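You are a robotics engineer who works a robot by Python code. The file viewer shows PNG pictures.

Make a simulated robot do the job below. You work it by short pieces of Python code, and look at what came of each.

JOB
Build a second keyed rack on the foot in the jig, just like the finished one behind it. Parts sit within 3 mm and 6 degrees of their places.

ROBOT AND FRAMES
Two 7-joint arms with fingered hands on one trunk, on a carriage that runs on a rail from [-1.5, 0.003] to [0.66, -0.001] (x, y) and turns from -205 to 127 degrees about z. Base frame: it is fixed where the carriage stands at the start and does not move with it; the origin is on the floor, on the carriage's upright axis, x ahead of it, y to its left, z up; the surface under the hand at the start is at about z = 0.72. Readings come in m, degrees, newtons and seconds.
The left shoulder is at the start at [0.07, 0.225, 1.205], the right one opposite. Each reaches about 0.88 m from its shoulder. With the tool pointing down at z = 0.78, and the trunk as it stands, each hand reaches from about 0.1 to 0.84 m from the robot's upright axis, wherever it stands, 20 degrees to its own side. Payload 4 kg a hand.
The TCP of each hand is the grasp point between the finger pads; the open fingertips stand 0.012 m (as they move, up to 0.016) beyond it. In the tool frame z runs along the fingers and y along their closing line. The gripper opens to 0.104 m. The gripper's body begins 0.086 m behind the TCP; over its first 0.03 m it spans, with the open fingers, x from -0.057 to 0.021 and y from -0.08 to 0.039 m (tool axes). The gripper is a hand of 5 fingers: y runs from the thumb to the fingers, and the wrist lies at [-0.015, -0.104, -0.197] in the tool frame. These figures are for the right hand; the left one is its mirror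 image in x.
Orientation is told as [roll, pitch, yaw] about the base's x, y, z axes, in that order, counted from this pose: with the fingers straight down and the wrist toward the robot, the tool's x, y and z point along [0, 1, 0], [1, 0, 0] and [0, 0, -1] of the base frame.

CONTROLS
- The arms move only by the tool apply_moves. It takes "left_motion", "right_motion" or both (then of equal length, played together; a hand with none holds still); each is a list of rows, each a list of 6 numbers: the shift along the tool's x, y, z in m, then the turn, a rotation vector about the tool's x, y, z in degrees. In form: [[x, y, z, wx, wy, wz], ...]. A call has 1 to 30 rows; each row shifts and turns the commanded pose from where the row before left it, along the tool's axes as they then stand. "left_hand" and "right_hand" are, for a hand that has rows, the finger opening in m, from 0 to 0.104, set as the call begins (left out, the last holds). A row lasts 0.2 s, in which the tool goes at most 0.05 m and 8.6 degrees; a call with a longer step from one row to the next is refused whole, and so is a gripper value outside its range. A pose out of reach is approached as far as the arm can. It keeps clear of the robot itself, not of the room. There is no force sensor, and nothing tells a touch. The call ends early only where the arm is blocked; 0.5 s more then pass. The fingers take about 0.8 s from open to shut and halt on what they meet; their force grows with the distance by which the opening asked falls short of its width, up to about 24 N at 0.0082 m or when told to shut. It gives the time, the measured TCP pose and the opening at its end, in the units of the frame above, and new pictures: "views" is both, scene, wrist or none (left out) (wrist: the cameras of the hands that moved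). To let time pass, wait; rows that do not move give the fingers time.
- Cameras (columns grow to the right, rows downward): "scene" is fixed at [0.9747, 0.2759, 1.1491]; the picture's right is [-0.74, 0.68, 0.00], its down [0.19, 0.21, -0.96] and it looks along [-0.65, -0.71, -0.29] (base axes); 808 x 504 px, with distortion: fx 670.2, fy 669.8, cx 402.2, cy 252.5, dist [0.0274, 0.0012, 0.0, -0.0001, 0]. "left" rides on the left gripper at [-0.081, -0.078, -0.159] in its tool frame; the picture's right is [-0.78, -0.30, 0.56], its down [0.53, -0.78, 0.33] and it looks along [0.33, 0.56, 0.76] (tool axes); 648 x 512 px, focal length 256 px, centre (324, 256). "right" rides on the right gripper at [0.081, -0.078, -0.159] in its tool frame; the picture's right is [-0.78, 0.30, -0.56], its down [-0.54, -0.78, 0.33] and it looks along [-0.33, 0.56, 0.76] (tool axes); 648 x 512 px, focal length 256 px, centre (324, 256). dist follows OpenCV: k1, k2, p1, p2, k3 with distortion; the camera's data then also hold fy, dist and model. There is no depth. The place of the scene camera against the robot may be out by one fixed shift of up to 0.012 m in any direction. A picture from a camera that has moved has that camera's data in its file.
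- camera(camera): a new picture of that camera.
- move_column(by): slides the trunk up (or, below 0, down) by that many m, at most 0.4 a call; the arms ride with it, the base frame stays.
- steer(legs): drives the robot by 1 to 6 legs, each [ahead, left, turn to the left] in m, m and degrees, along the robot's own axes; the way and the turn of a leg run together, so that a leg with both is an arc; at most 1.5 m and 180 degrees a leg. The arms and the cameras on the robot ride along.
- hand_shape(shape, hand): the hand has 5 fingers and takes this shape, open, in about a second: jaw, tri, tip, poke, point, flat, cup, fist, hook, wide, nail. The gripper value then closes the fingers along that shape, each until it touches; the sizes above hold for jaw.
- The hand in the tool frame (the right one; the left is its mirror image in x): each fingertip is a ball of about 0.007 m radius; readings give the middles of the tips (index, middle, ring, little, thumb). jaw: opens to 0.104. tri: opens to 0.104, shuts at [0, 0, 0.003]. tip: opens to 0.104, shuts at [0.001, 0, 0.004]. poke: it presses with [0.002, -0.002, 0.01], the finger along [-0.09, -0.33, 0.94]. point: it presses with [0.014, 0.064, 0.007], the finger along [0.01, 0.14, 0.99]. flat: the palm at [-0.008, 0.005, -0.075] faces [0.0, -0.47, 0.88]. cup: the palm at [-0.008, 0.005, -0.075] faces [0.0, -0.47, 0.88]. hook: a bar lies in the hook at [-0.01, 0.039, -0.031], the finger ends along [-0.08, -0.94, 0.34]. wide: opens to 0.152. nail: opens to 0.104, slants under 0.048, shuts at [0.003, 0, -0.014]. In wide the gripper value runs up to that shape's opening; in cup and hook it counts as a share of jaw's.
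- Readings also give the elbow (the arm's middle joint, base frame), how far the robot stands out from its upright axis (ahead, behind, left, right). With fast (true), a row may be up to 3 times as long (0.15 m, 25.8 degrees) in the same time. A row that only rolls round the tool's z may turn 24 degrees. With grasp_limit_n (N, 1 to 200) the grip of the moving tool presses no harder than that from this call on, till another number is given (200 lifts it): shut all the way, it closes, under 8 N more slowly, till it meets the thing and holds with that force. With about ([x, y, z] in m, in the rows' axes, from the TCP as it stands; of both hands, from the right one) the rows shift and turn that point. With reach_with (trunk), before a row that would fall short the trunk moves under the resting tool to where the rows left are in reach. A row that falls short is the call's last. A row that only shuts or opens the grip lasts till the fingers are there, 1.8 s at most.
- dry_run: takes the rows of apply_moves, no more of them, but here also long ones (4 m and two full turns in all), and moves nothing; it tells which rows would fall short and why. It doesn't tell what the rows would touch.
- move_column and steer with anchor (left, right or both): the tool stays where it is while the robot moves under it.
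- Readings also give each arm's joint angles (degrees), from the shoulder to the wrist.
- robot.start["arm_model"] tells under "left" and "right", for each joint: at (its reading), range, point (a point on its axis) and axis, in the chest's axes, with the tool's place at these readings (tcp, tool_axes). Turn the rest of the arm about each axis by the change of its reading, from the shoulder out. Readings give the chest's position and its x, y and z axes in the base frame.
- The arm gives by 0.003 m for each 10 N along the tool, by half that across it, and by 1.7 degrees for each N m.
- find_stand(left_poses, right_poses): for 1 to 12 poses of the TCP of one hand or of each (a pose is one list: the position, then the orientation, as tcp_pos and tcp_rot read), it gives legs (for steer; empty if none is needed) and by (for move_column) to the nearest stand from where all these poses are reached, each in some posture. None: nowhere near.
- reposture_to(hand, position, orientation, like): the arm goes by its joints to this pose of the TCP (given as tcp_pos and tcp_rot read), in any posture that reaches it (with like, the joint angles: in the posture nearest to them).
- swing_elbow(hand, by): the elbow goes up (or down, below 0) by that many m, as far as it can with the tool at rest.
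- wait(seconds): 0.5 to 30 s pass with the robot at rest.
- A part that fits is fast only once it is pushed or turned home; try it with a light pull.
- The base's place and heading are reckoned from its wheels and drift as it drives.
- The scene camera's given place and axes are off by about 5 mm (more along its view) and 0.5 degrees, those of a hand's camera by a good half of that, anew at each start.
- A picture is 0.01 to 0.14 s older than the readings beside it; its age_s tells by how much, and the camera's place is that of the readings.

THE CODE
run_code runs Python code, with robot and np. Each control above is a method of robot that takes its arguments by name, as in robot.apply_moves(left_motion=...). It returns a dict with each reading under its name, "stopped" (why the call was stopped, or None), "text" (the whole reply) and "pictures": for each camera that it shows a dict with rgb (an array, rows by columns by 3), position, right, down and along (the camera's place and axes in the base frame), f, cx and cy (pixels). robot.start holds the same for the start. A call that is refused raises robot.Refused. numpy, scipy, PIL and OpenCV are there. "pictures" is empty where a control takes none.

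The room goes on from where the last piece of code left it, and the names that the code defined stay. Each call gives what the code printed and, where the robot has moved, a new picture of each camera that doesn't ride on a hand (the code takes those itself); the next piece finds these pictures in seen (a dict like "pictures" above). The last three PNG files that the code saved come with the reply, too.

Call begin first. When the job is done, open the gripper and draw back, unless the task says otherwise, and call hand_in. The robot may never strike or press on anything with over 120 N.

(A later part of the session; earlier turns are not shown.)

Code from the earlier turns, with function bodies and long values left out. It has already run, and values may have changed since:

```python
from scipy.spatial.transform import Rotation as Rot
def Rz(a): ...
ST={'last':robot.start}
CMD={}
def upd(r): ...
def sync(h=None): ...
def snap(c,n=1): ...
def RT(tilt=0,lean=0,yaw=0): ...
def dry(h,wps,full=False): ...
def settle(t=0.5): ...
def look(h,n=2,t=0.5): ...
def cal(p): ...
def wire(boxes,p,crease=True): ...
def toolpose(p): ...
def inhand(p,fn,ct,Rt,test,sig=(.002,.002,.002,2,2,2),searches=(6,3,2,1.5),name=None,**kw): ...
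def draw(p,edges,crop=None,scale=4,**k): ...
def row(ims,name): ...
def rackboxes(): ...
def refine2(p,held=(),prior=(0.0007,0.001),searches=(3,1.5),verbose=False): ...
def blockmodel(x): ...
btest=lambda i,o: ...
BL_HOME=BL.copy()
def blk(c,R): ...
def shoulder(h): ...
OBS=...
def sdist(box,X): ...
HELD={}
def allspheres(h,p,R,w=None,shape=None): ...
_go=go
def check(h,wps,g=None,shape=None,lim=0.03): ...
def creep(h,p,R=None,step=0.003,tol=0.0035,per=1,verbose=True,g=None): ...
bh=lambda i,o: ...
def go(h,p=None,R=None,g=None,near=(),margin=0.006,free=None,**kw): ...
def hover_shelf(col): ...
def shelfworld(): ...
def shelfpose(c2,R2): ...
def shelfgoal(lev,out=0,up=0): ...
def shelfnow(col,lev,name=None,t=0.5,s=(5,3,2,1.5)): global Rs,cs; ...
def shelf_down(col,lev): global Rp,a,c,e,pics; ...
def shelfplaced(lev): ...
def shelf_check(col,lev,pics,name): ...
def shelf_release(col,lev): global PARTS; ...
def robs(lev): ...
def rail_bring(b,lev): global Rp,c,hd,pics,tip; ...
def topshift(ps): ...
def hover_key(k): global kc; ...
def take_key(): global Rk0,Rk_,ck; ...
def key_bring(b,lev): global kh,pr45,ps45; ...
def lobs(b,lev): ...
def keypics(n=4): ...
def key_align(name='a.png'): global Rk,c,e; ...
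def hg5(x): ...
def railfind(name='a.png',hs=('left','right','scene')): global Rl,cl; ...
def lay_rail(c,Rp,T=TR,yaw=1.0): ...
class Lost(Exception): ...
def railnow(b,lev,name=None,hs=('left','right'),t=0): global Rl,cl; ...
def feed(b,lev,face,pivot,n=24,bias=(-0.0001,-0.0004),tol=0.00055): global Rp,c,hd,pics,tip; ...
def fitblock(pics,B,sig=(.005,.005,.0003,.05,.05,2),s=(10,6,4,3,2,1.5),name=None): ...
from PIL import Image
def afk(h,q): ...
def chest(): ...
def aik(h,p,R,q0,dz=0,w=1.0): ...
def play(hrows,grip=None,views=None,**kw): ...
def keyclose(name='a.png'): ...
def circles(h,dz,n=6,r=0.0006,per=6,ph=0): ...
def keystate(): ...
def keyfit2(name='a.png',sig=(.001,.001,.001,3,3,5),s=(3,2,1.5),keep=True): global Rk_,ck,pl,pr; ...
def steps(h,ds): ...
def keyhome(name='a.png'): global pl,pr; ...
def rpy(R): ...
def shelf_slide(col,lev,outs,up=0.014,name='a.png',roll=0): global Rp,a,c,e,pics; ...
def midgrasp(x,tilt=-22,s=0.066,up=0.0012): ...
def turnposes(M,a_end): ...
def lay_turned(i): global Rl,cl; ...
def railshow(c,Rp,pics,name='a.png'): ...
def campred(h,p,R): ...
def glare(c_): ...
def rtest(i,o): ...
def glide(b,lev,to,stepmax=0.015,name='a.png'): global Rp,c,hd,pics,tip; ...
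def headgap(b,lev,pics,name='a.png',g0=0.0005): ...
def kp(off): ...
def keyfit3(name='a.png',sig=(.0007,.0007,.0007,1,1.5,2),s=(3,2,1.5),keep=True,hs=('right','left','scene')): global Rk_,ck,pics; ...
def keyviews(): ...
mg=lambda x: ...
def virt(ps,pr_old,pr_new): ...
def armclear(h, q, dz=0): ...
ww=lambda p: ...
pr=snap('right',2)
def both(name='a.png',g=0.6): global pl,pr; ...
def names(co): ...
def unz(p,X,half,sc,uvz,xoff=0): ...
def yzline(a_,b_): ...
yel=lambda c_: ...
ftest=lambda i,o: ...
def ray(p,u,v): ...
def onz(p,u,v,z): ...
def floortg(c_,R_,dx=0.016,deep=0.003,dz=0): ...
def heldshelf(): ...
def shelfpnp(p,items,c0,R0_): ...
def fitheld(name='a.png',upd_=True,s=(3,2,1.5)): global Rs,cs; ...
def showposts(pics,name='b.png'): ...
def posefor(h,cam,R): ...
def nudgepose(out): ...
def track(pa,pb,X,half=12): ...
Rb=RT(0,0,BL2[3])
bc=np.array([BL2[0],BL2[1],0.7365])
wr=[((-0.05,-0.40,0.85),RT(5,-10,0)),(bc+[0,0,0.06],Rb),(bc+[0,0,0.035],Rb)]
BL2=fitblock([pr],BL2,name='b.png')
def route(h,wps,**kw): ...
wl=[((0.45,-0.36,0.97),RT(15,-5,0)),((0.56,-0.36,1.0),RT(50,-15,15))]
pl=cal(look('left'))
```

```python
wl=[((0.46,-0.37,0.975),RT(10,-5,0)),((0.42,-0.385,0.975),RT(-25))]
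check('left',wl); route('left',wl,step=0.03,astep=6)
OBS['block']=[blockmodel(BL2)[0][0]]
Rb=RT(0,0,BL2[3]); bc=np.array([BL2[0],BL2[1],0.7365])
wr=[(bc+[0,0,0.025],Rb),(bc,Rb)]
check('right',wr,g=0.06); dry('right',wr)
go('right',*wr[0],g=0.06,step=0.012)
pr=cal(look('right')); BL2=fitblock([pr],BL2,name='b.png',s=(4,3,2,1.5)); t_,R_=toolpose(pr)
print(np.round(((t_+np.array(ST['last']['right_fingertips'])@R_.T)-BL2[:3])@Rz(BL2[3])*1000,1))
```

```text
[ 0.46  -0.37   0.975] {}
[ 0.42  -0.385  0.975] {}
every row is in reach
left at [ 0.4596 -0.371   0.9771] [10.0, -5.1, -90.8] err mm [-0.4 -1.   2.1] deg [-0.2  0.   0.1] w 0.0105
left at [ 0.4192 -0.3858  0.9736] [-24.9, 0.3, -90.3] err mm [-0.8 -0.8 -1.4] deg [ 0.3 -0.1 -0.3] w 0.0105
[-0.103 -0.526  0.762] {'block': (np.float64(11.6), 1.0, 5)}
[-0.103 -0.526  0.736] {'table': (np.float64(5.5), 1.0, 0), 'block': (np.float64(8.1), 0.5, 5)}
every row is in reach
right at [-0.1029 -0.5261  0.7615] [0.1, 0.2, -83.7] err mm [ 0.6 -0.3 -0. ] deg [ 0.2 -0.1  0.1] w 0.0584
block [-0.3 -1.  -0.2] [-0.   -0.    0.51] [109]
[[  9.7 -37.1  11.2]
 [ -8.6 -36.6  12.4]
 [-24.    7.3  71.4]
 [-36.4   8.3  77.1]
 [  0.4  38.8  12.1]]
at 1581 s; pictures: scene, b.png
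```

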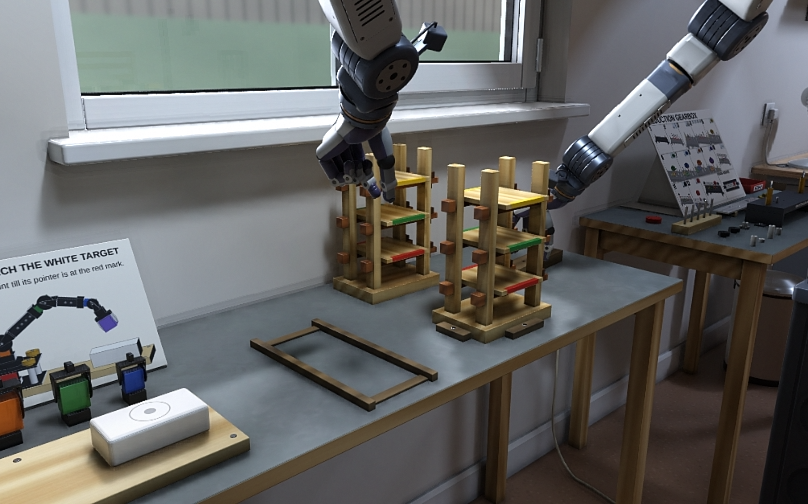

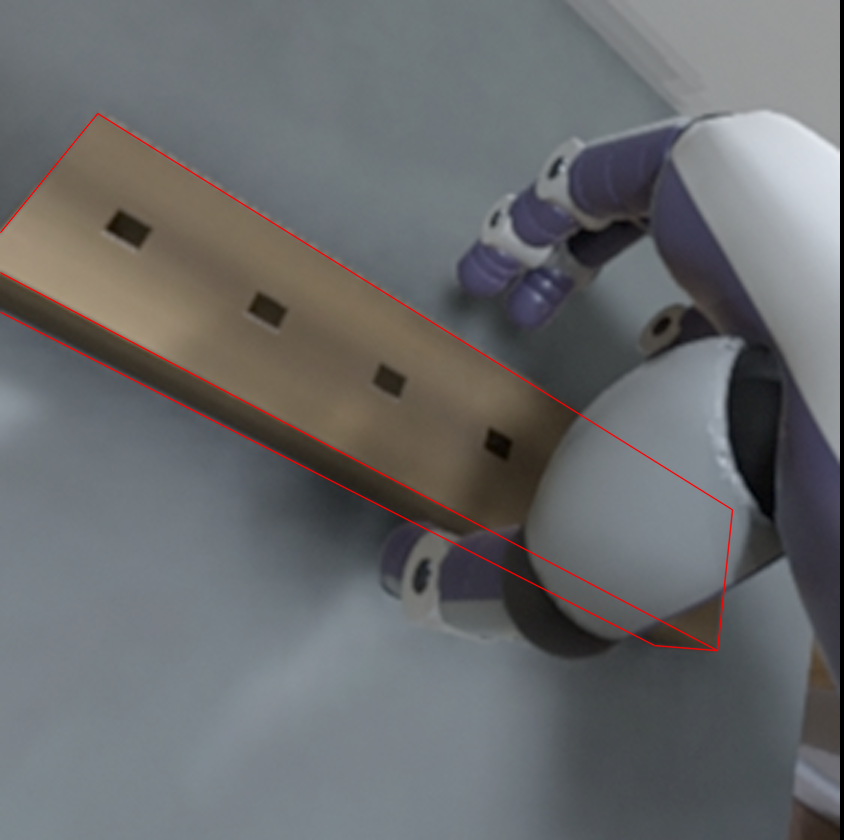

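```python
Rb=RT(0,0,6.4); bc=np.array([BL2[0]-0.0004,BL2[1]-0.0003,0.7368])
go('right',bc,Rb,step=0.007,near=('table','block'))
r=_go('right',g=0.02,hold=6,grasp_limit_n=16); print(r['right_fingertips'])
pr=cal(look('right',t=0)); BL2=fitblock([pr],BL2,s=(4,3,2,1.5)); t_,R_=toolpose(pr)
cb=R_.T@(np.array([BL2[0],BL2[1],BL2[2]-BL2[6]/2])-t_); Rbk=R_.T@Rz(BL2[3]); Rbk0=Rbk.copy(); print(np.round(cb*1000,1))
OBS['block']=[]
def blockin(name='a.png'):
    global cb,Rbk
    p=cal(look('right'))
    cb,Rbk=inhand(p,lambda c,R: blk(c,R),cb,Rbk,btest,sig=(.002,.002,.002,3,3,2),searches=(6,3,2,1.5),name=name,htest=bh,ming=3,verbose=False)
    print('block in hand',np.round(cb*1000,1),np.round(Rot.from_matrix(Rbk0.T@Rbk).as_rotvec(degrees=True),2),ST['last']['right_grip_width'],ST['last']['right_fingertips'])
    HELD['right']=np.array([list(cb+Rbk@np.array([a,b_,0]))+[0.0135] for a in np.linspace(-0.1,0.1,13) for b_ in (-0.011,0.011)])
r=_go('right',CMD['right'][0]+[0,0,0.02],step=0.005); blockin()
```

```text
right at [-0.1047 -0.5264  0.7364] [0.1, 0.2, -83.7] err mm [-0.5  0.7 -0.4] deg [ 0.2 -0.1 -0.1] w 0.0584
right at [-0.1047 -0.5266  0.7363] [0.1, 0.2, -83.7] err mm [-0.5  0.5 -0.5] deg [ 0.2 -0.1 -0.1] w 0.0371
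[[0.0091, 0.026, 0.0043], [-0.0093, 0.026, 0.0042], [-0.0253, -0.0042, -0.0654], [-0.0369, -0.0064, -0.0703], [0.0, -0.0272, 0.002]]
block [-0.6  2.4 -0.5] [ 0.   -0.01  0.02] [118]
[ 1.4 -2.   2.7]
right at [-0.1052 -0.5268  0.7559] [0.0, 0.2, -83.7] err mm [-1.   0.3 -0.9] deg [ 0.2  0.  -0.1] w 0.0368
block in hand [ 1.6 -1.6  3.4] [ 0.05 -0.54 -0.1 ] 0.0368 [[0.0091, 0.026, 0.0043], [-0.0093, 0.026, 0.0042], [-0.0253, -0.0042, -0.0654], [-0.0369, -0.0064, -0.0703], [0.0, -0.0272, 0.002]]
at 1587 s; pictures: scene, a.png
```

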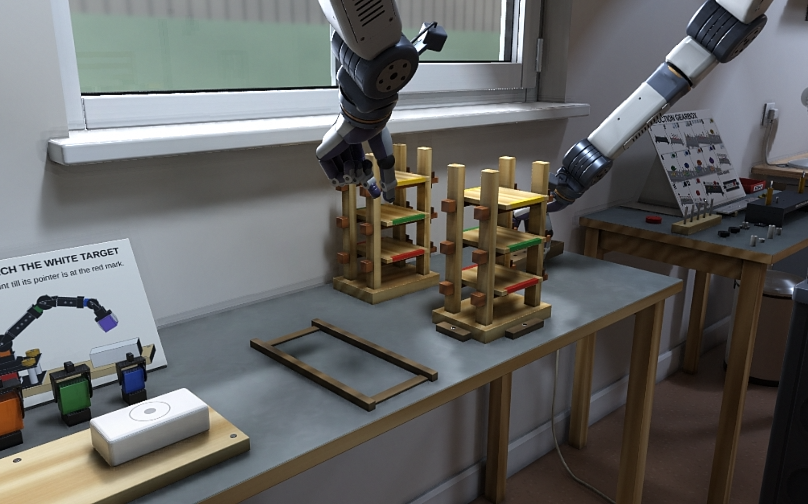

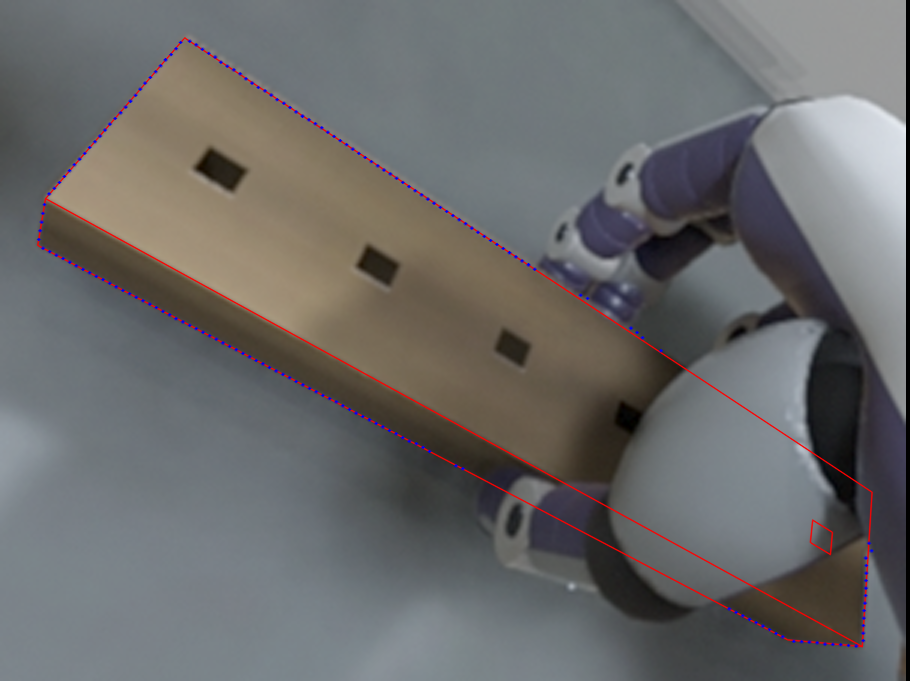

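```python
wr=[((-0.105,-0.50,0.79),RT(0,0,4)),((-0.09,-0.33,0.82),RT(0)),((-0.04,-0.215,0.85),RT(0))]
check('right',wr); route('right',wr,step=0.025,astep=4); blockin()
print(ST['last']['text'])
# clearance over the whole drive
for h in ('right','left'):
    X0=allspheres(h,*CMD[h]); best={}
    for dx in np.linspace(0,0.44,23):
        X=X0[:,:3]+[dx,0,0]
        for k,bs in OBS.items():
            if len(bs): best[k]=min(best.get(k,9),float(min((sdist(b,X)-X0[:,3]).min() for b in bs)))
    print(h,{k:round(v*1000) for k,v in best.items() if v<0.25})
```

```text
[-0.105 -0.5    0.79 ] {'table': (np.float64(19.5), 0.0, 47)}
[-0.09 -0.33  0.82] {}
[-0.04  -0.215  0.85 ] {}
every row is in reach
right at [-0.1055 -0.4994  0.7891] [-0.3, 0.0, -86.1] err mm [-0.5  0.6 -0.9] deg [-0.   0.3 -0.1] w 0.037
right at [-0.0916 -0.3336  0.8186] [0.0, -0.1, -89.8] err mm [-1.6 -3.6 -1.4] deg [-0.1 -0.   0.2] w 0.037
right at [-0.0405 -0.2136  0.8484] [0.0, 0.0, -89.8] err mm [-0.5  1.4 -1.6] deg [0.  0.  0.2] w 0.037
block in hand [ 1.7 -1.3  3.7] [-0.98 -0.41 -0.33] 0.037 [[0.0091, 0.026, 0.0043], [-0.0093, 0.026, 0.0042], [-0.0253, -0.0042, -0.0654], [-0.0369, -0.0064, -0.0703], [0.0, -0.0272, 0.002]]
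time_s: 1591.6
left_tcp_pos: [0.4207, -0.3854, 0.9744]
left_tcp_rot: [-24.7, 0.1, -90.3]
left_grip_width: 0.0105
left_shape: tip
left_fingertips: [[-0.0013, 0.0123, 0.0042], [0.0079, -0.0042, -0.0474], [0.0249, -0.007, -0.0552], [0.0361, -0.0088, -0.0613], [0.0009, -0.0134, 0.0026]]
left_joint angles: [32.8, 80.4, -82.8, 122.3, 1.8, -22.5, 103.1]
left_elbow: [0.717, -0.1218, 1.3388]
right_tcp_pos: [-0.0405, -0.2139, 0.8483]
right_tcp_rot: [0.0, 0.0, -89.8]
right_grip_width: 0.037
right_shape: tri
right_fingertips: [[0.0091, 0.026, 0.0043], [-0.0093, 0.026, 0.0042], [-0.0253, -0.0042, -0.0654], [-0.0369, -0.0064, -0.0703], [0.0, -0.0272, 0.002]]
right_joint angles: [18.0, 55.8, -103.4, 121.6, -31.6, -71.8, 108.6]
right_elbow: [-0.3315, -0.1227, 1.2028]
trunk travel left (down, up): [-0.897, 0.043]
robot x, y, heading: [0.166, -0.0007, -90.4]
stands out: [0.425, 0.228, 0.72, 1.882]
chest position: [0.1611, -0.0, 1.4002]
chest axes: [[-0.0113, -0.9999, 0.0], [0.9999, -0.0113, 0.0001], [-0.0001, 0.0, 1.0]]
right {'table': 124, 'board': 177, 'rack': 91, 'tray': 123, 'rail': 76}
left {'table': 244, 'model': 226, 'poster': 245, 'board': 189, 'rack': 181, 'tray': 231, 'rail': 171}
at 1592 s; pictures: scene, a.png
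```

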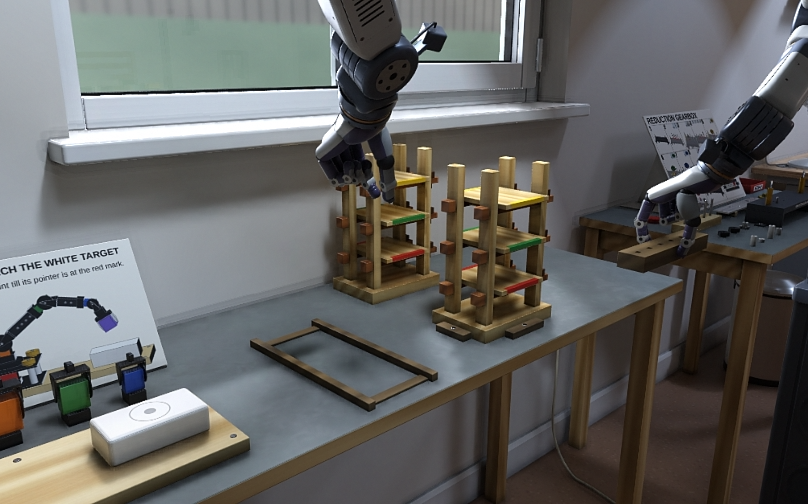

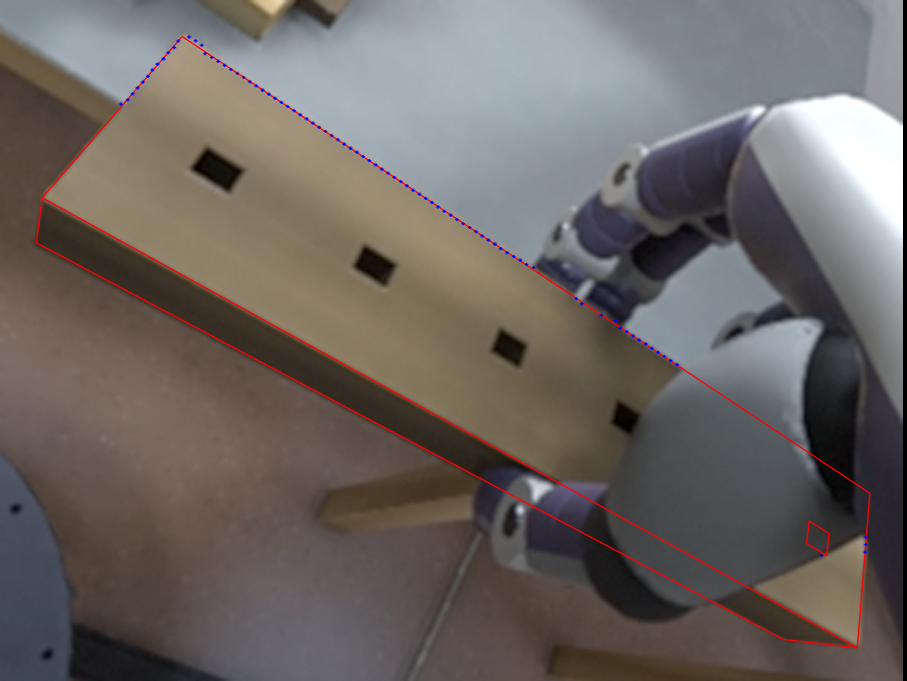

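```python
r=upd(robot.steer(legs=[[0,0.2,0]])); sync(); print(r['stopped'],r['robot x, y, heading'],r['right_tcp_pos'],r['left_tcp_pos'],r['time_s']); blockin(None); both('a.png')
```

```text
None [0.3576, -0.0001, -90.6] [0.1557, -0.2136, 0.8495] [0.6157, -0.3856, 0.9737] 1593.7
block in hand [ 1.  -2.   2.2] [-0.41  0.2  -0.7 ] 0.0378 [[0.0081, 0.0246, 0.0046], [-0.0087, 0.0246, 0.0032], [-0.0253, -0.0042, -0.0654], [-0.0369, -0.0064, -0.0703], [-0.0001, -0.0273, 0.0033]]
at 1595 s; pictures: scene, a.png
```

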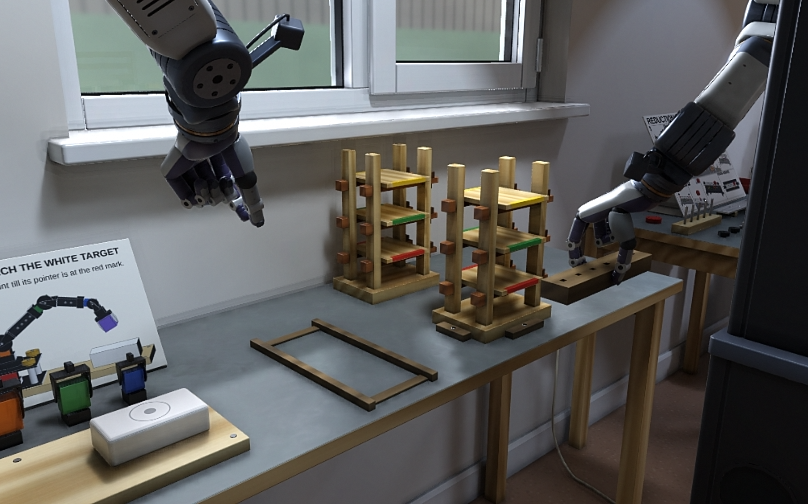

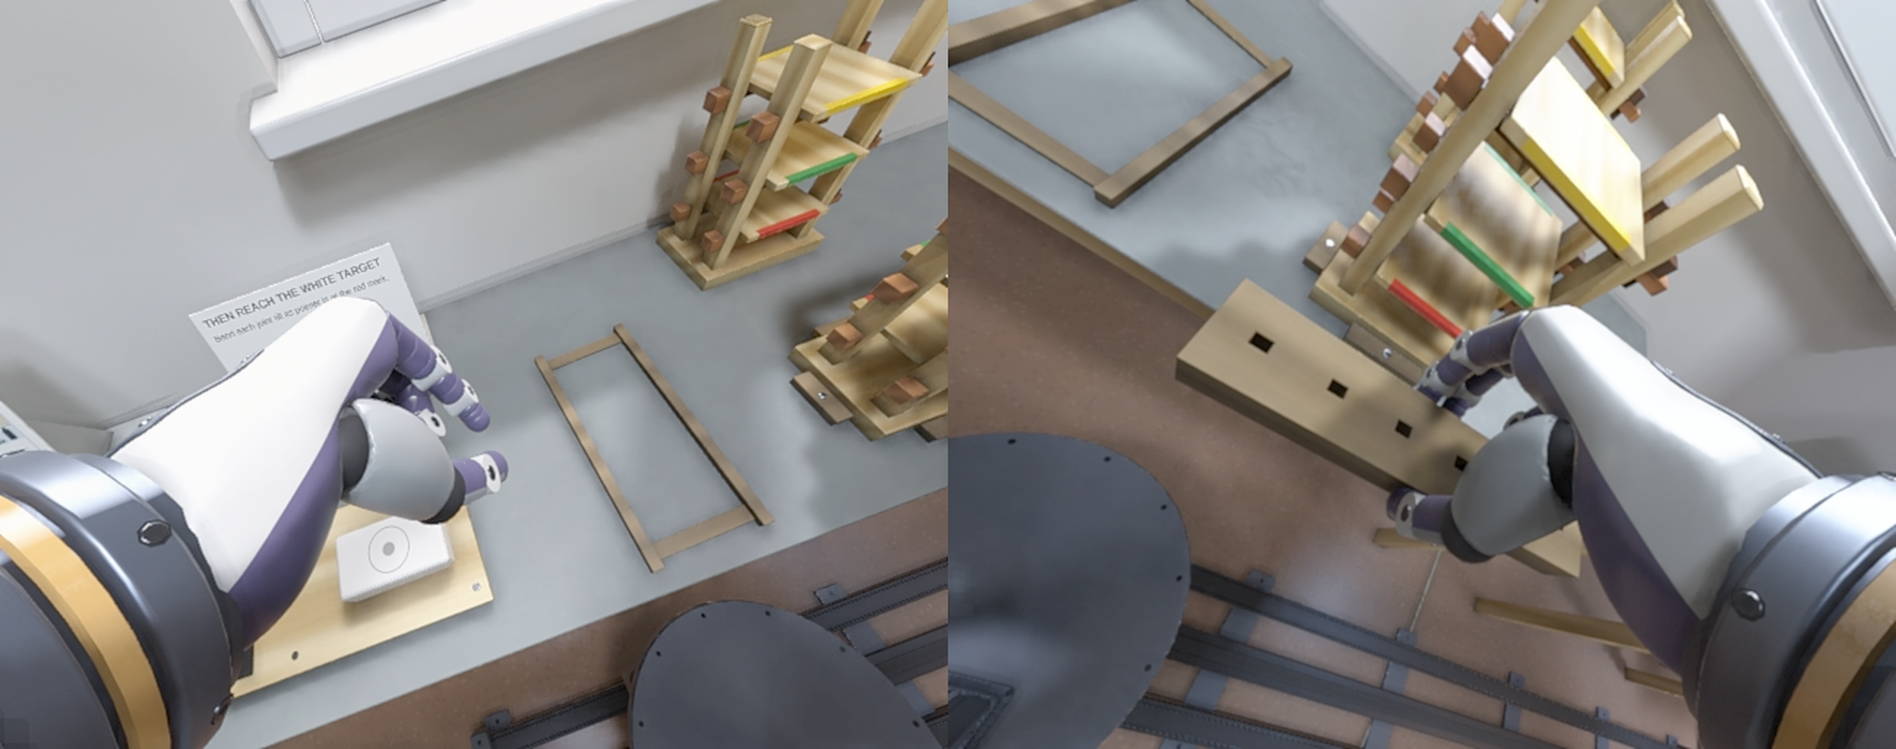

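```python
r=upd(robot.steer(legs=[[0,0.225,0]])); sync(); print(r['stopped'],r['robot x, y, heading'],r['right_tcp_pos'],r['left_tcp_pos'],r['time_s']); blockin(None)
settle(); pl=cal(snap('left',2)); pr=cal(snap('right',2))
bx=rackboxes()+[OBS['rack'][0]]+OBS['tray']+[blockmodel(BL_HOME)[0][0]]
row([draw(p,wire(bx,p),(0,0,648,512),2,g=0.7) for p in (pl,pr)],'a.png')
for p in (pl,pr): refine2(p,prior=(0.005,0.003),searches=(8,5,3,1.5),verbose=True)
```

```text
None [0.5842, -0.0014, -90.7] [0.3811, -0.2145, 0.8489] [0.8399, -0.3869, 0.9746] 1597.1
block in hand [ 1.  -2.2  1.5] [ 1.24 -1.1  -1.2 ] 0.0362 [[0.0092, 0.0246, 0.0042], [-0.0094, 0.0251, 0.0039], [-0.0253, -0.0042, -0.0654], [-0.0369, -0.0064, -0.0703], [-0.0013, -0.028, 0.0032]]
right [0.3 0.6 0.5] [ 0.06 -0.03 -0.04] 174 0.15
at 1598 s; pictures: scene, a.png
```

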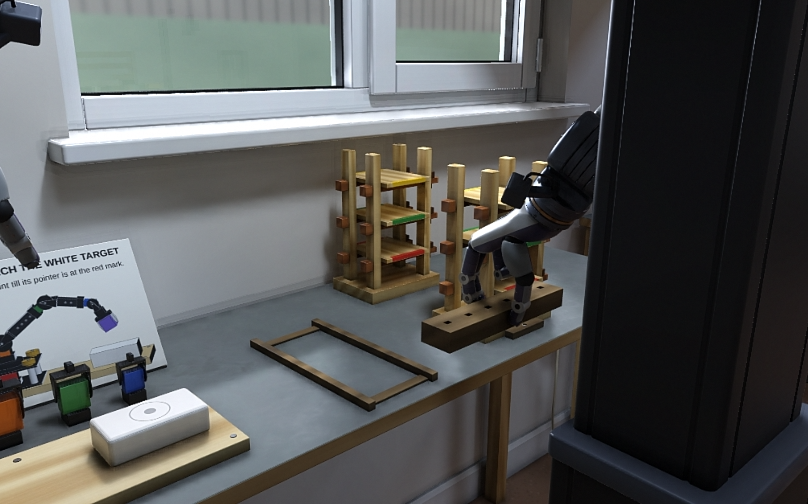

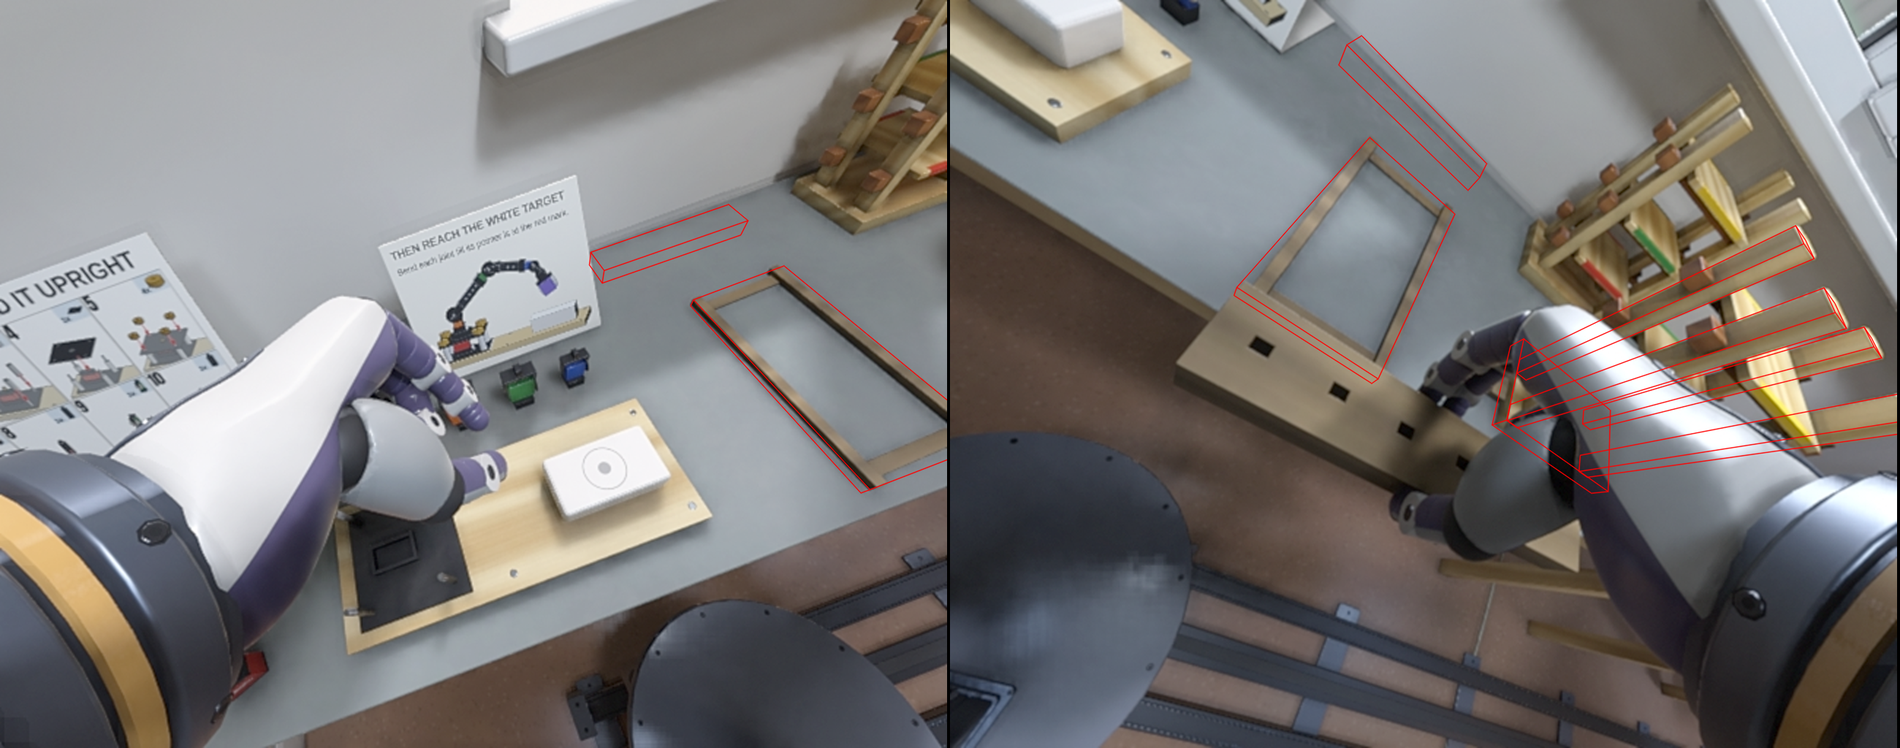

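```python
q0=np.array(ST['last']['right_joint angles']); Rt=RT(0,0,-0.8)
path=[((0.48,-0.25,0.87),0),((0.4877,-0.42,0.92),0),((0.4877,-0.42,0.80),-0.12),((0.4877,-0.55,0.79),-0.12),((0.4877,-0.67,0.775),-0.12),((0.4877,-0.676,0.7365),-0.12)]
for P_,dz in path:
    q0,m,er,el=aik('right',np.array(P_),Rt,q0,dz); print(P_,np.round(q0),round(m,1),round(er,2),np.round(el,3),armclear('right',q0,dz))
wr=[(np.array(p_),Rt) for p_,dz in path[:2]]; check('right',wr,lim=0.08); dry('right',wr)
```

```text
(0.48, -0.25, 0.87) [-16.  33. -57. 121. -32. -70.  70.] 22.9 0.0 [0.188 0.005 1.115] {'rack': 0.238, 'model': 0.398, 'sill': 0.454, 'poster': 0.446, 'wall': 0.507}
(0.4877, -0.42, 0.92) [  6.  25. -48. 114.  -8. -76.  55.] 30.2 0.0 [ 0.226 -0.114  1.09 ] {'rack': 0.16, 'model': 0.279, 'sill': 0.286, 'poster': 0.326, 'wall': 0.337}
(0.4877, -0.42, 0.8) [  6.  25. -48. 114.  -8. -76.  55.] 30.2 0.0 [ 0.226 -0.114  0.97 ] {'rack': 0.125, 'model': 0.254, 'sill': 0.287, 'poster': 0.276, 'wall': 0.337}
(0.4877, -0.55, 0.79) [ 49.  29. -86.  91.  16. -63.  79.] 51.7 0.0 [ 0.205 -0.299  1.082] {'rack': 0.028, 'model': 0.173, 'sill': 0.161, 'poster': 0.179, 'wall': 0.207}
(0.4877, -0.67, 0.775) [ 56.  16. -87.  58.  28. -47.  66.] 39.1 0.0 [ 0.278 -0.345  1.098] {'rack': 0.063, 'model': 0.124, 'sill': 0.058, 'poster': 0.111, 'wall': 0.087}
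(0.4877, -0.676, 0.7365) [ 54.  11. -88.  46.  29. -40.  65.] 34.0 0.0 [ 0.308 -0.343  1.085] {'rack': 0.068, 'model': 0.122, 'sill': 0.076, 'poster': 0.106, 'wall': 0.081}
[ 0.48 -0.25  0.87] {}
[ 0.488 -0.42   0.92 ] {}
every row is in reach
at 1598 s; pictures: scene
```

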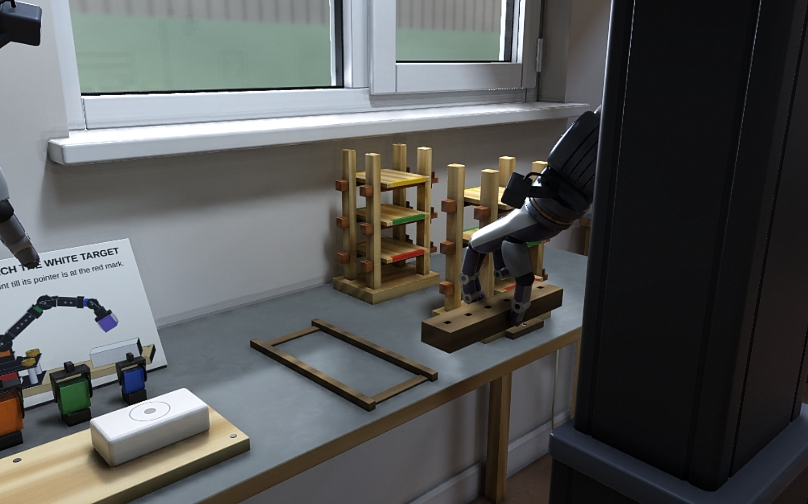

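```python
def worst(P_,R,dz,dx=0):
    S_=shoulder('right')+[dx,0,dz]; W=np.array(P_)+R@np.array([-0.015,-0.104,-0.197]); d=np.linalg.norm(W-S_); u=(W-S_)/d
    a=(0.3406**2-0.3206**2+d*d)/(2*d); rr=np.sqrt(max(0,0.3406**2-a*a)); e1=np.cross(u,[0,0,1]); e1/=np.linalg.norm(e1); e2=np.cross(e1,u)
    out=9
    for th in np.radians(np.arange(0,360,10)):
        E=S_+u*a+rr*(np.cos(th)*e1+np.sin(th)*e2); X=np.vstack([np.linspace(S_,E,8),np.linspace(E,W,10)])
        out=min(out,min(sdist(b_,X).min() for b_ in OBS['rack']+OBS['rail'])-0.07)
    return round(d,3),round(out,3)
for dx in (0,0.06):
    print('dx',dx)
    for P_,dz in [((0.4877,-0.42,0.87),0),((0.4877,-0.55,0.86),0),((0.4877,-0.62,0.86),0),((0.4877,-0.62,0.77),-0.09),((0.4877,-0.676,0.77),-0.09),((0.4877,-0.676,0.7365),-0.09),((0.4877,-0.676,0.7365),-0.11)]:
        q,m,er,el=aik('right',np.array(P_)-[dx,0,0],Rt,[54,11,-88,46,29,-40,65],dz); print(P_,dz,worst(P_,Rt,dz,dx),np.round(q),round(m,1),round(er,2))
```

```text
dx 0
(0.4877, -0.42, 0.87) 0 (np.float64(0.432), np.float64(0.109)) [ 14.  30. -62. 106.  -8. -70.  68.] 38.5 0.0
(0.4877, -0.55, 0.86) 0 (np.float64(0.524), np.float64(0.088)) [ 43.  26. -84.  82.  11. -58.  79.] 49.0 0.0
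(0.4877, -0.62, 0.86) 0 (np.float64(0.576), np.float64(0.099)) [ 50.  19. -86.  66.  19. -49.  73.] 42.4 0.0
(0.4877, -0.62, 0.77) -0.09 (np.float64(0.576), np.float64(0.034)) [ 50.  19. -86.  66.  19. -49.  73.] 42.4 0.0
(0.4877, -0.676, 0.77) -0.09 (np.float64(0.621), np.float64(0.065)) [ 55.  11. -88.  47.  29. -40.  65.] 34.4 0.0
(0.4877, -0.676, 0.7365) -0.09 (np.float64(0.64), np.float64(0.081)) [ 53.   6. -89.  36.  29. -34.  64.] 29.4 0.0
(0.4877, -0.676, 0.7365) -0.11 (np.float64(0.628), np.float64(0.058)) [ 54.  10. -88.  43.  29. -38.  65.] 32.7 0.0
dx 0.06
(0.4877, -0.42, 0.87) 0 (np.float64(0.42), np.float64(0.129)) [ 14.  39. -62. 108.  -4. -64.  70.] 35.7 0.0
(0.4877, -0.55, 0.86) 0 (np.float64(0.514), np.float64(0.104)) [ 40.  34. -79.  85.  12. -53.  74.] 56.5 0.0
(0.4877, -0.62, 0.86) 0 (np.float64(0.567), np.float64(0.113)) [ 48.  27. -82.  69.  20. -46.  68.] 49.7 0.0
(0.4877, -0.62, 0.77) -0.09 (np.float64(0.567), np.float64(0.054)) [ 48.  27. -82.  69.  20. -46.  68.] 49.7 0.0
(0.4877, -0.676, 0.77) -0.09 (np.float64(0.612), np.float64(0.079)) [ 53.  19. -85.  52.  30. -38.  61.] 41.9 0.0
(0.4877, -0.676, 0.7365) -0.09 (np.float64(0.632), np.float64(0.093)) [ 52.  14. -86.  42.  31. -32.  60.] 37.3 0.0
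(0.4877, -0.676, 0.7365) -0.11 (np.float64(0.62), np.float64(0.073)) [ 53.  17. -86.  48.  30. -36.  60.] 40.2 0.0
at 1598 s; pictures: none, as the robot has not moved
```

```python
wr=[((0.475,-0.25,0.85),Rt),((0.48,-0.42,0.85),Rt),((0.483,-0.55,0.845),Rt),((0.484,-0.655,0.84),Rt)]
check('right',wr,lim=0.06); r=dry('right',wr)
if 'every row is in reach' in r['text']:
    for q,Q in wr:
        r=go('right',q,Q,step=0.025,astep=4); print('   elbow',r['right_elbow'],r['chest position'][2],armclear('right',r['right_joint angles']))
        if r['stopped']: break
blockin(None); both('a.png')
```

```text
[ 0.475 -0.25   0.85 ] {}
[ 0.48 -0.42  0.85] {}
[ 0.483 -0.55   0.845] {}
[ 0.484 -0.655  0.84 ] {'wall': (np.float64(41.1), 1.0, 2), 'sill': (np.float64(55.5), 1.0, 27), 'poster': (np.float64(34.6), 1.0, 71)}
every row is in reach
right at [ 0.4766 -0.2516  0.85  ] [0.0, 0.0, -90.9] err mm [ 1.6 -1.6  0. ] deg [ 0.   0.  -0.1] w 0.0358
   elbow [0.1539, -0.1557, 1.1426] 1.4008 {'rack': 0.18, 'model': 0.393, 'sill': 0.453, 'poster': 0.438, 'wall': 0.506}
right at [ 0.4802 -0.4212  0.849 ] [0.2, 0.2, -90.8] err mm [ 0.2 -1.2 -1. ] deg [ 0.2 -0.2 -0. ] w 0.035
   elbow [0.1812, -0.2298, 1.1606] 1.4013 {'rack': 0.111, 'model': 0.254, 'sill': 0.284, 'poster': 0.301, 'wall': 0.337}
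right at [ 0.4812 -0.5504  0.845 ] [0.2, 0.2, -90.8] err mm [-1.8 -0.4  0. ] deg [ 0.2 -0.2 -0. ] w 0.035
   elbow [0.2236, -0.2854, 1.1746] 1.4023 {'rack': 0.106, 'model': 0.174, 'sill': 0.153, 'poster': 0.201, 'wall': 0.206}
right at [ 0.4824 -0.656   0.841 ] [-0.2, -0.3, -90.9] err mm [-1.6 -1.   1. ] deg [-0.3  0.2 -0.1] w 0.035
   elbow [0.2948, -0.3315, 1.1921] 1.4016 {'rack': 0.141, 'model': 0.151, 'sill': 0.048, 'poster': 0.144, 'wall': 0.101}
block in hand [ 1.4 -2.3  3.3] [0.34 0.2  0.02] 0.035 [[0.0092, 0.0246, 0.0042], [-0.0079, 0.025, 0.0046], [-0.0253, -0.0042, -0.0654], [-0.0369, -0.0064, -0.0703], [-0.0003, -0.028, 0.0027]]
at 1606 s; pictures: scene, a.png
```

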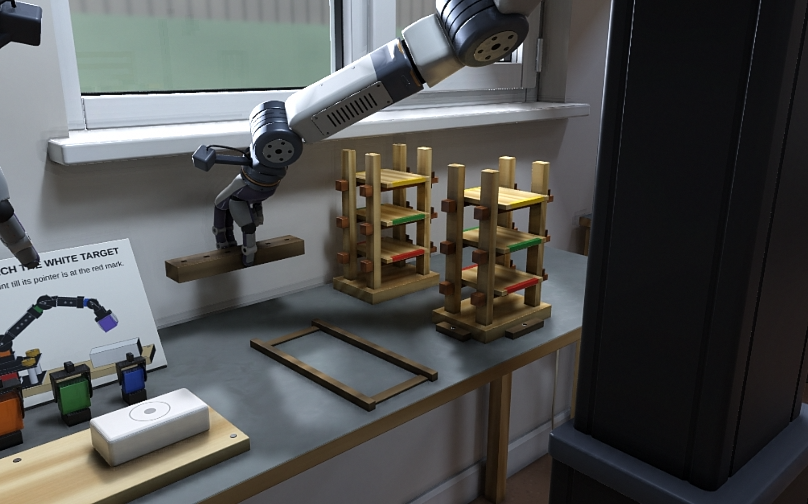

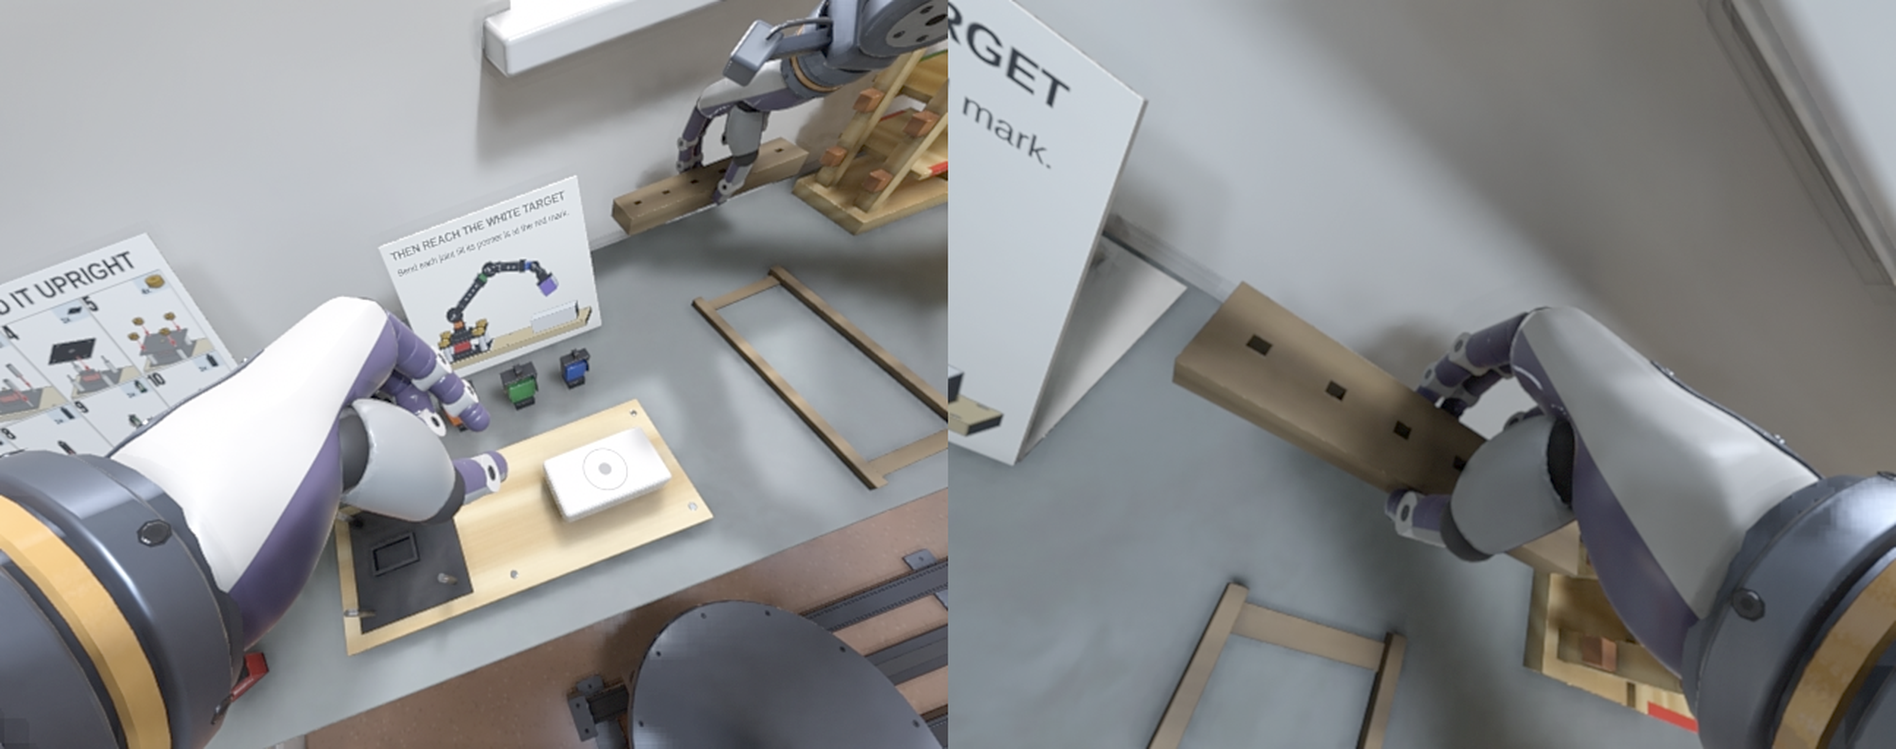

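```python
r=upd(robot.move_column(by=-0.08)); sync(); print(r['stopped'],r['right_tcp_pos'],r['left_tcp_pos'],r['right_elbow'],armclear('right',r['right_joint angles']))
blockin(None)
def blockpose(z):
    R2=Rz(-1.5); R=R2@Rbk.T; return np.array([0.4865,-0.6765,z])-R@cb,R
zc=BL_HOME[2]-BL_HOME[6]/2
wr=[blockpose(zc+0.02),blockpose(zc+0.006),blockpose(zc-0.001)]
print(rpy(wr[0][1])); check('right',wr,g=0.054,lim=0.05); r=dry('right',wr)
if 'every row is in reach' in r['text']:
    go('right',*wr[0],step=0.01,astep=2); go('right',*wr[1],step=0.006,near=('table',)); blockin('a.png'); print(ST['last']['right_elbow'])
```

```text
None [0.482, -0.6563, 0.7637] [0.8394, -0.3861, 0.8948] [0.2942, -0.3333, 1.1165] {'rack': 0.083, 'model': 0.131, 'sill': 0.076, 'poster': 0.119, 'wall': 0.101}
block in hand [ 1.4 -2.4  3.2] [-0.26  0.05  0.04] 0.035 [[0.0092, 0.0246, 0.0042], [-0.0079, 0.025, 0.0046], [-0.0253, -0.0042, -0.0654], [-0.0369, -0.0064, -0.0703], [-0.0003, -0.028, 0.0027]]
[np.float64(0.07793271993006429), np.float64(0.4331595025157024), np.float64(-91.99831209451042)]
[ 0.485 -0.679  0.756] {'table': (np.float64(20.2), 1.0, 62), 'wall': (np.float64(12.0), 1.0, 2), 'poster': (np.float64(32.7), 1.0, 71)}
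[ 0.485 -0.679  0.742] {'table': (np.float64(6.2), 1.0, 68), 'wall': (np.float64(12.0), 0.0, 2), 'poster': (np.float64(32.7), 0.0, 71)}
[ 0.485 -0.679  0.735] {'table': (np.float64(-0.8), 1.0, 68), 'wall': (np.float64(12.0), 0.0, 2), 'poster': (np.float64(32.7), 0.0, 71)}
every row is in reach
right at [ 0.4853 -0.6783  0.7558] [0.2, 0.5, -92.3] err mm [ 0.3  0.6 -0.6] deg [ 0.1 -0.1 -0.3] w 0.035
right at [ 0.4852 -0.6786  0.7414] [0.1, 0.4, -91.8] err mm [ 0.2  0.3 -1. ] deg [-0.  -0.   0.2] w 0.035
block in hand [ 1.2 -2.6  2.5] [-0.94 -0.32  0.21] 0.035 [[0.0092, 0.0246, 0.0042], [-0.0079, 0.025, 0.0046], [-0.0253, -0.0042, -0.0654], [-0.0369, -0.0064, -0.0703], [-0.0003, -0.028, 0.0027]]
[0.3472, -0.3378, 1.1123]
at 1611 s; pictures: scene, a.png
```

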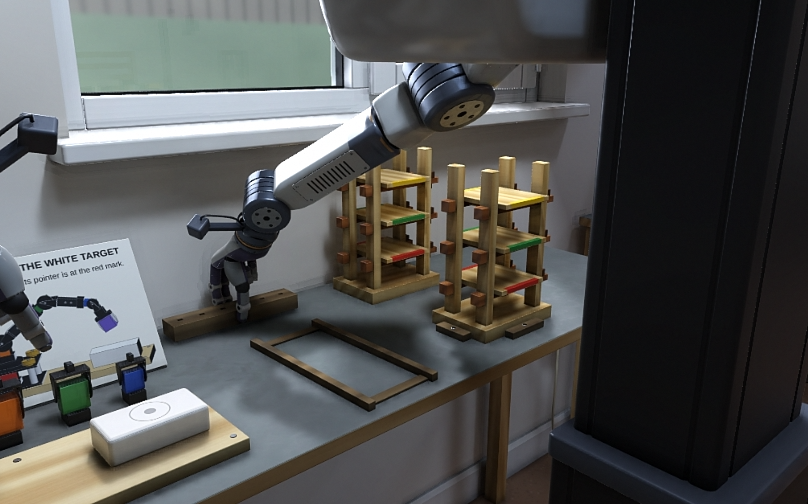

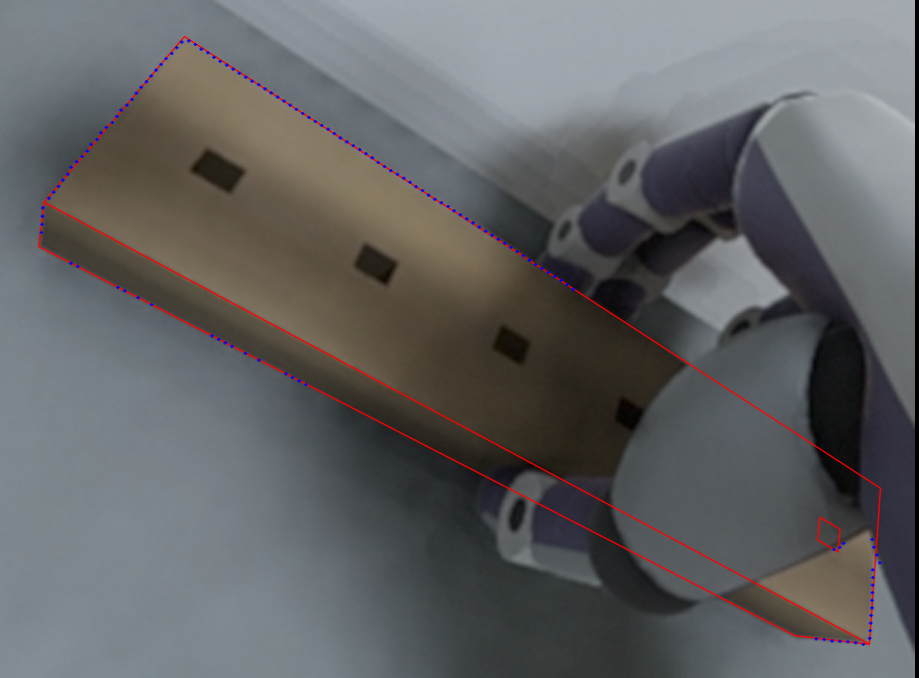

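```python
creep('right',CMD['right'][0]-[0,0,0.0075],step=0.0025,tol=0.003); blockin(None)
r=_go('right',g=0.052,hold=5); HELD['right']=None; print(r['right_fingertips'])
go('right',CMD['right'][0]+[0,0,0.035],step=0.008,near=('table',))
settle(); pr=cal(snap('right',2)); pl=cal(snap('left',2))
BL3=fitblock([pr,pl],np.r_[0.4865,-0.6765,BL_HOME[2:]],name='a.png',s=(6,4,3,2,1.5)); print(BL3[:4]-BL_HOME[:4]); OBS['block']=[blockmodel(BL3)[0][0]]
```

```text
creep ok cmd [ 0.485  -0.6789  0.7349] meas [ 0.4853 -0.6792  0.7363] [0.1, 0.4, -91.9] lag mm [-2.1 -0.6  1.4]
block in hand [ 1.2 -2.5  2.5] [-1.86 -0.12 -0.  ] 0.035 [[0.0092, 0.0246, 0.0042], [-0.0079, 0.025, 0.0046], [-0.0253, -0.0042, -0.0654], [-0.0369, -0.0064, -0.0703], [0.0004, -0.0271, 0.0024]]
right at [ 0.4852 -0.6786  0.7336] [0.0, 0.4, -91.8] err mm [ 0.2  0.3 -1.3] deg [-0.   0.1  0.2] w 0.0519
[[0.0092, 0.0329, 0.0045], [-0.0091, 0.0323, 0.0038], [-0.026, -0.0066, -0.0566], [-0.037, -0.0085, -0.0611], [-0.0001, -0.034, 0.003]]
right at [ 0.4849 -0.6769  0.768 ] [0.0, 0.4, -91.8] err mm [-0.1  2.  -1.9] deg [-0.   0.1  0.2] w 0.0519
block [-0.1  0.7  0.4] [-0.    0.01  0.15] [97, 52]
[-0.0012  0.0054  0.0004  0.1472]
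at 1617 s; pictures: scene, a.png
```

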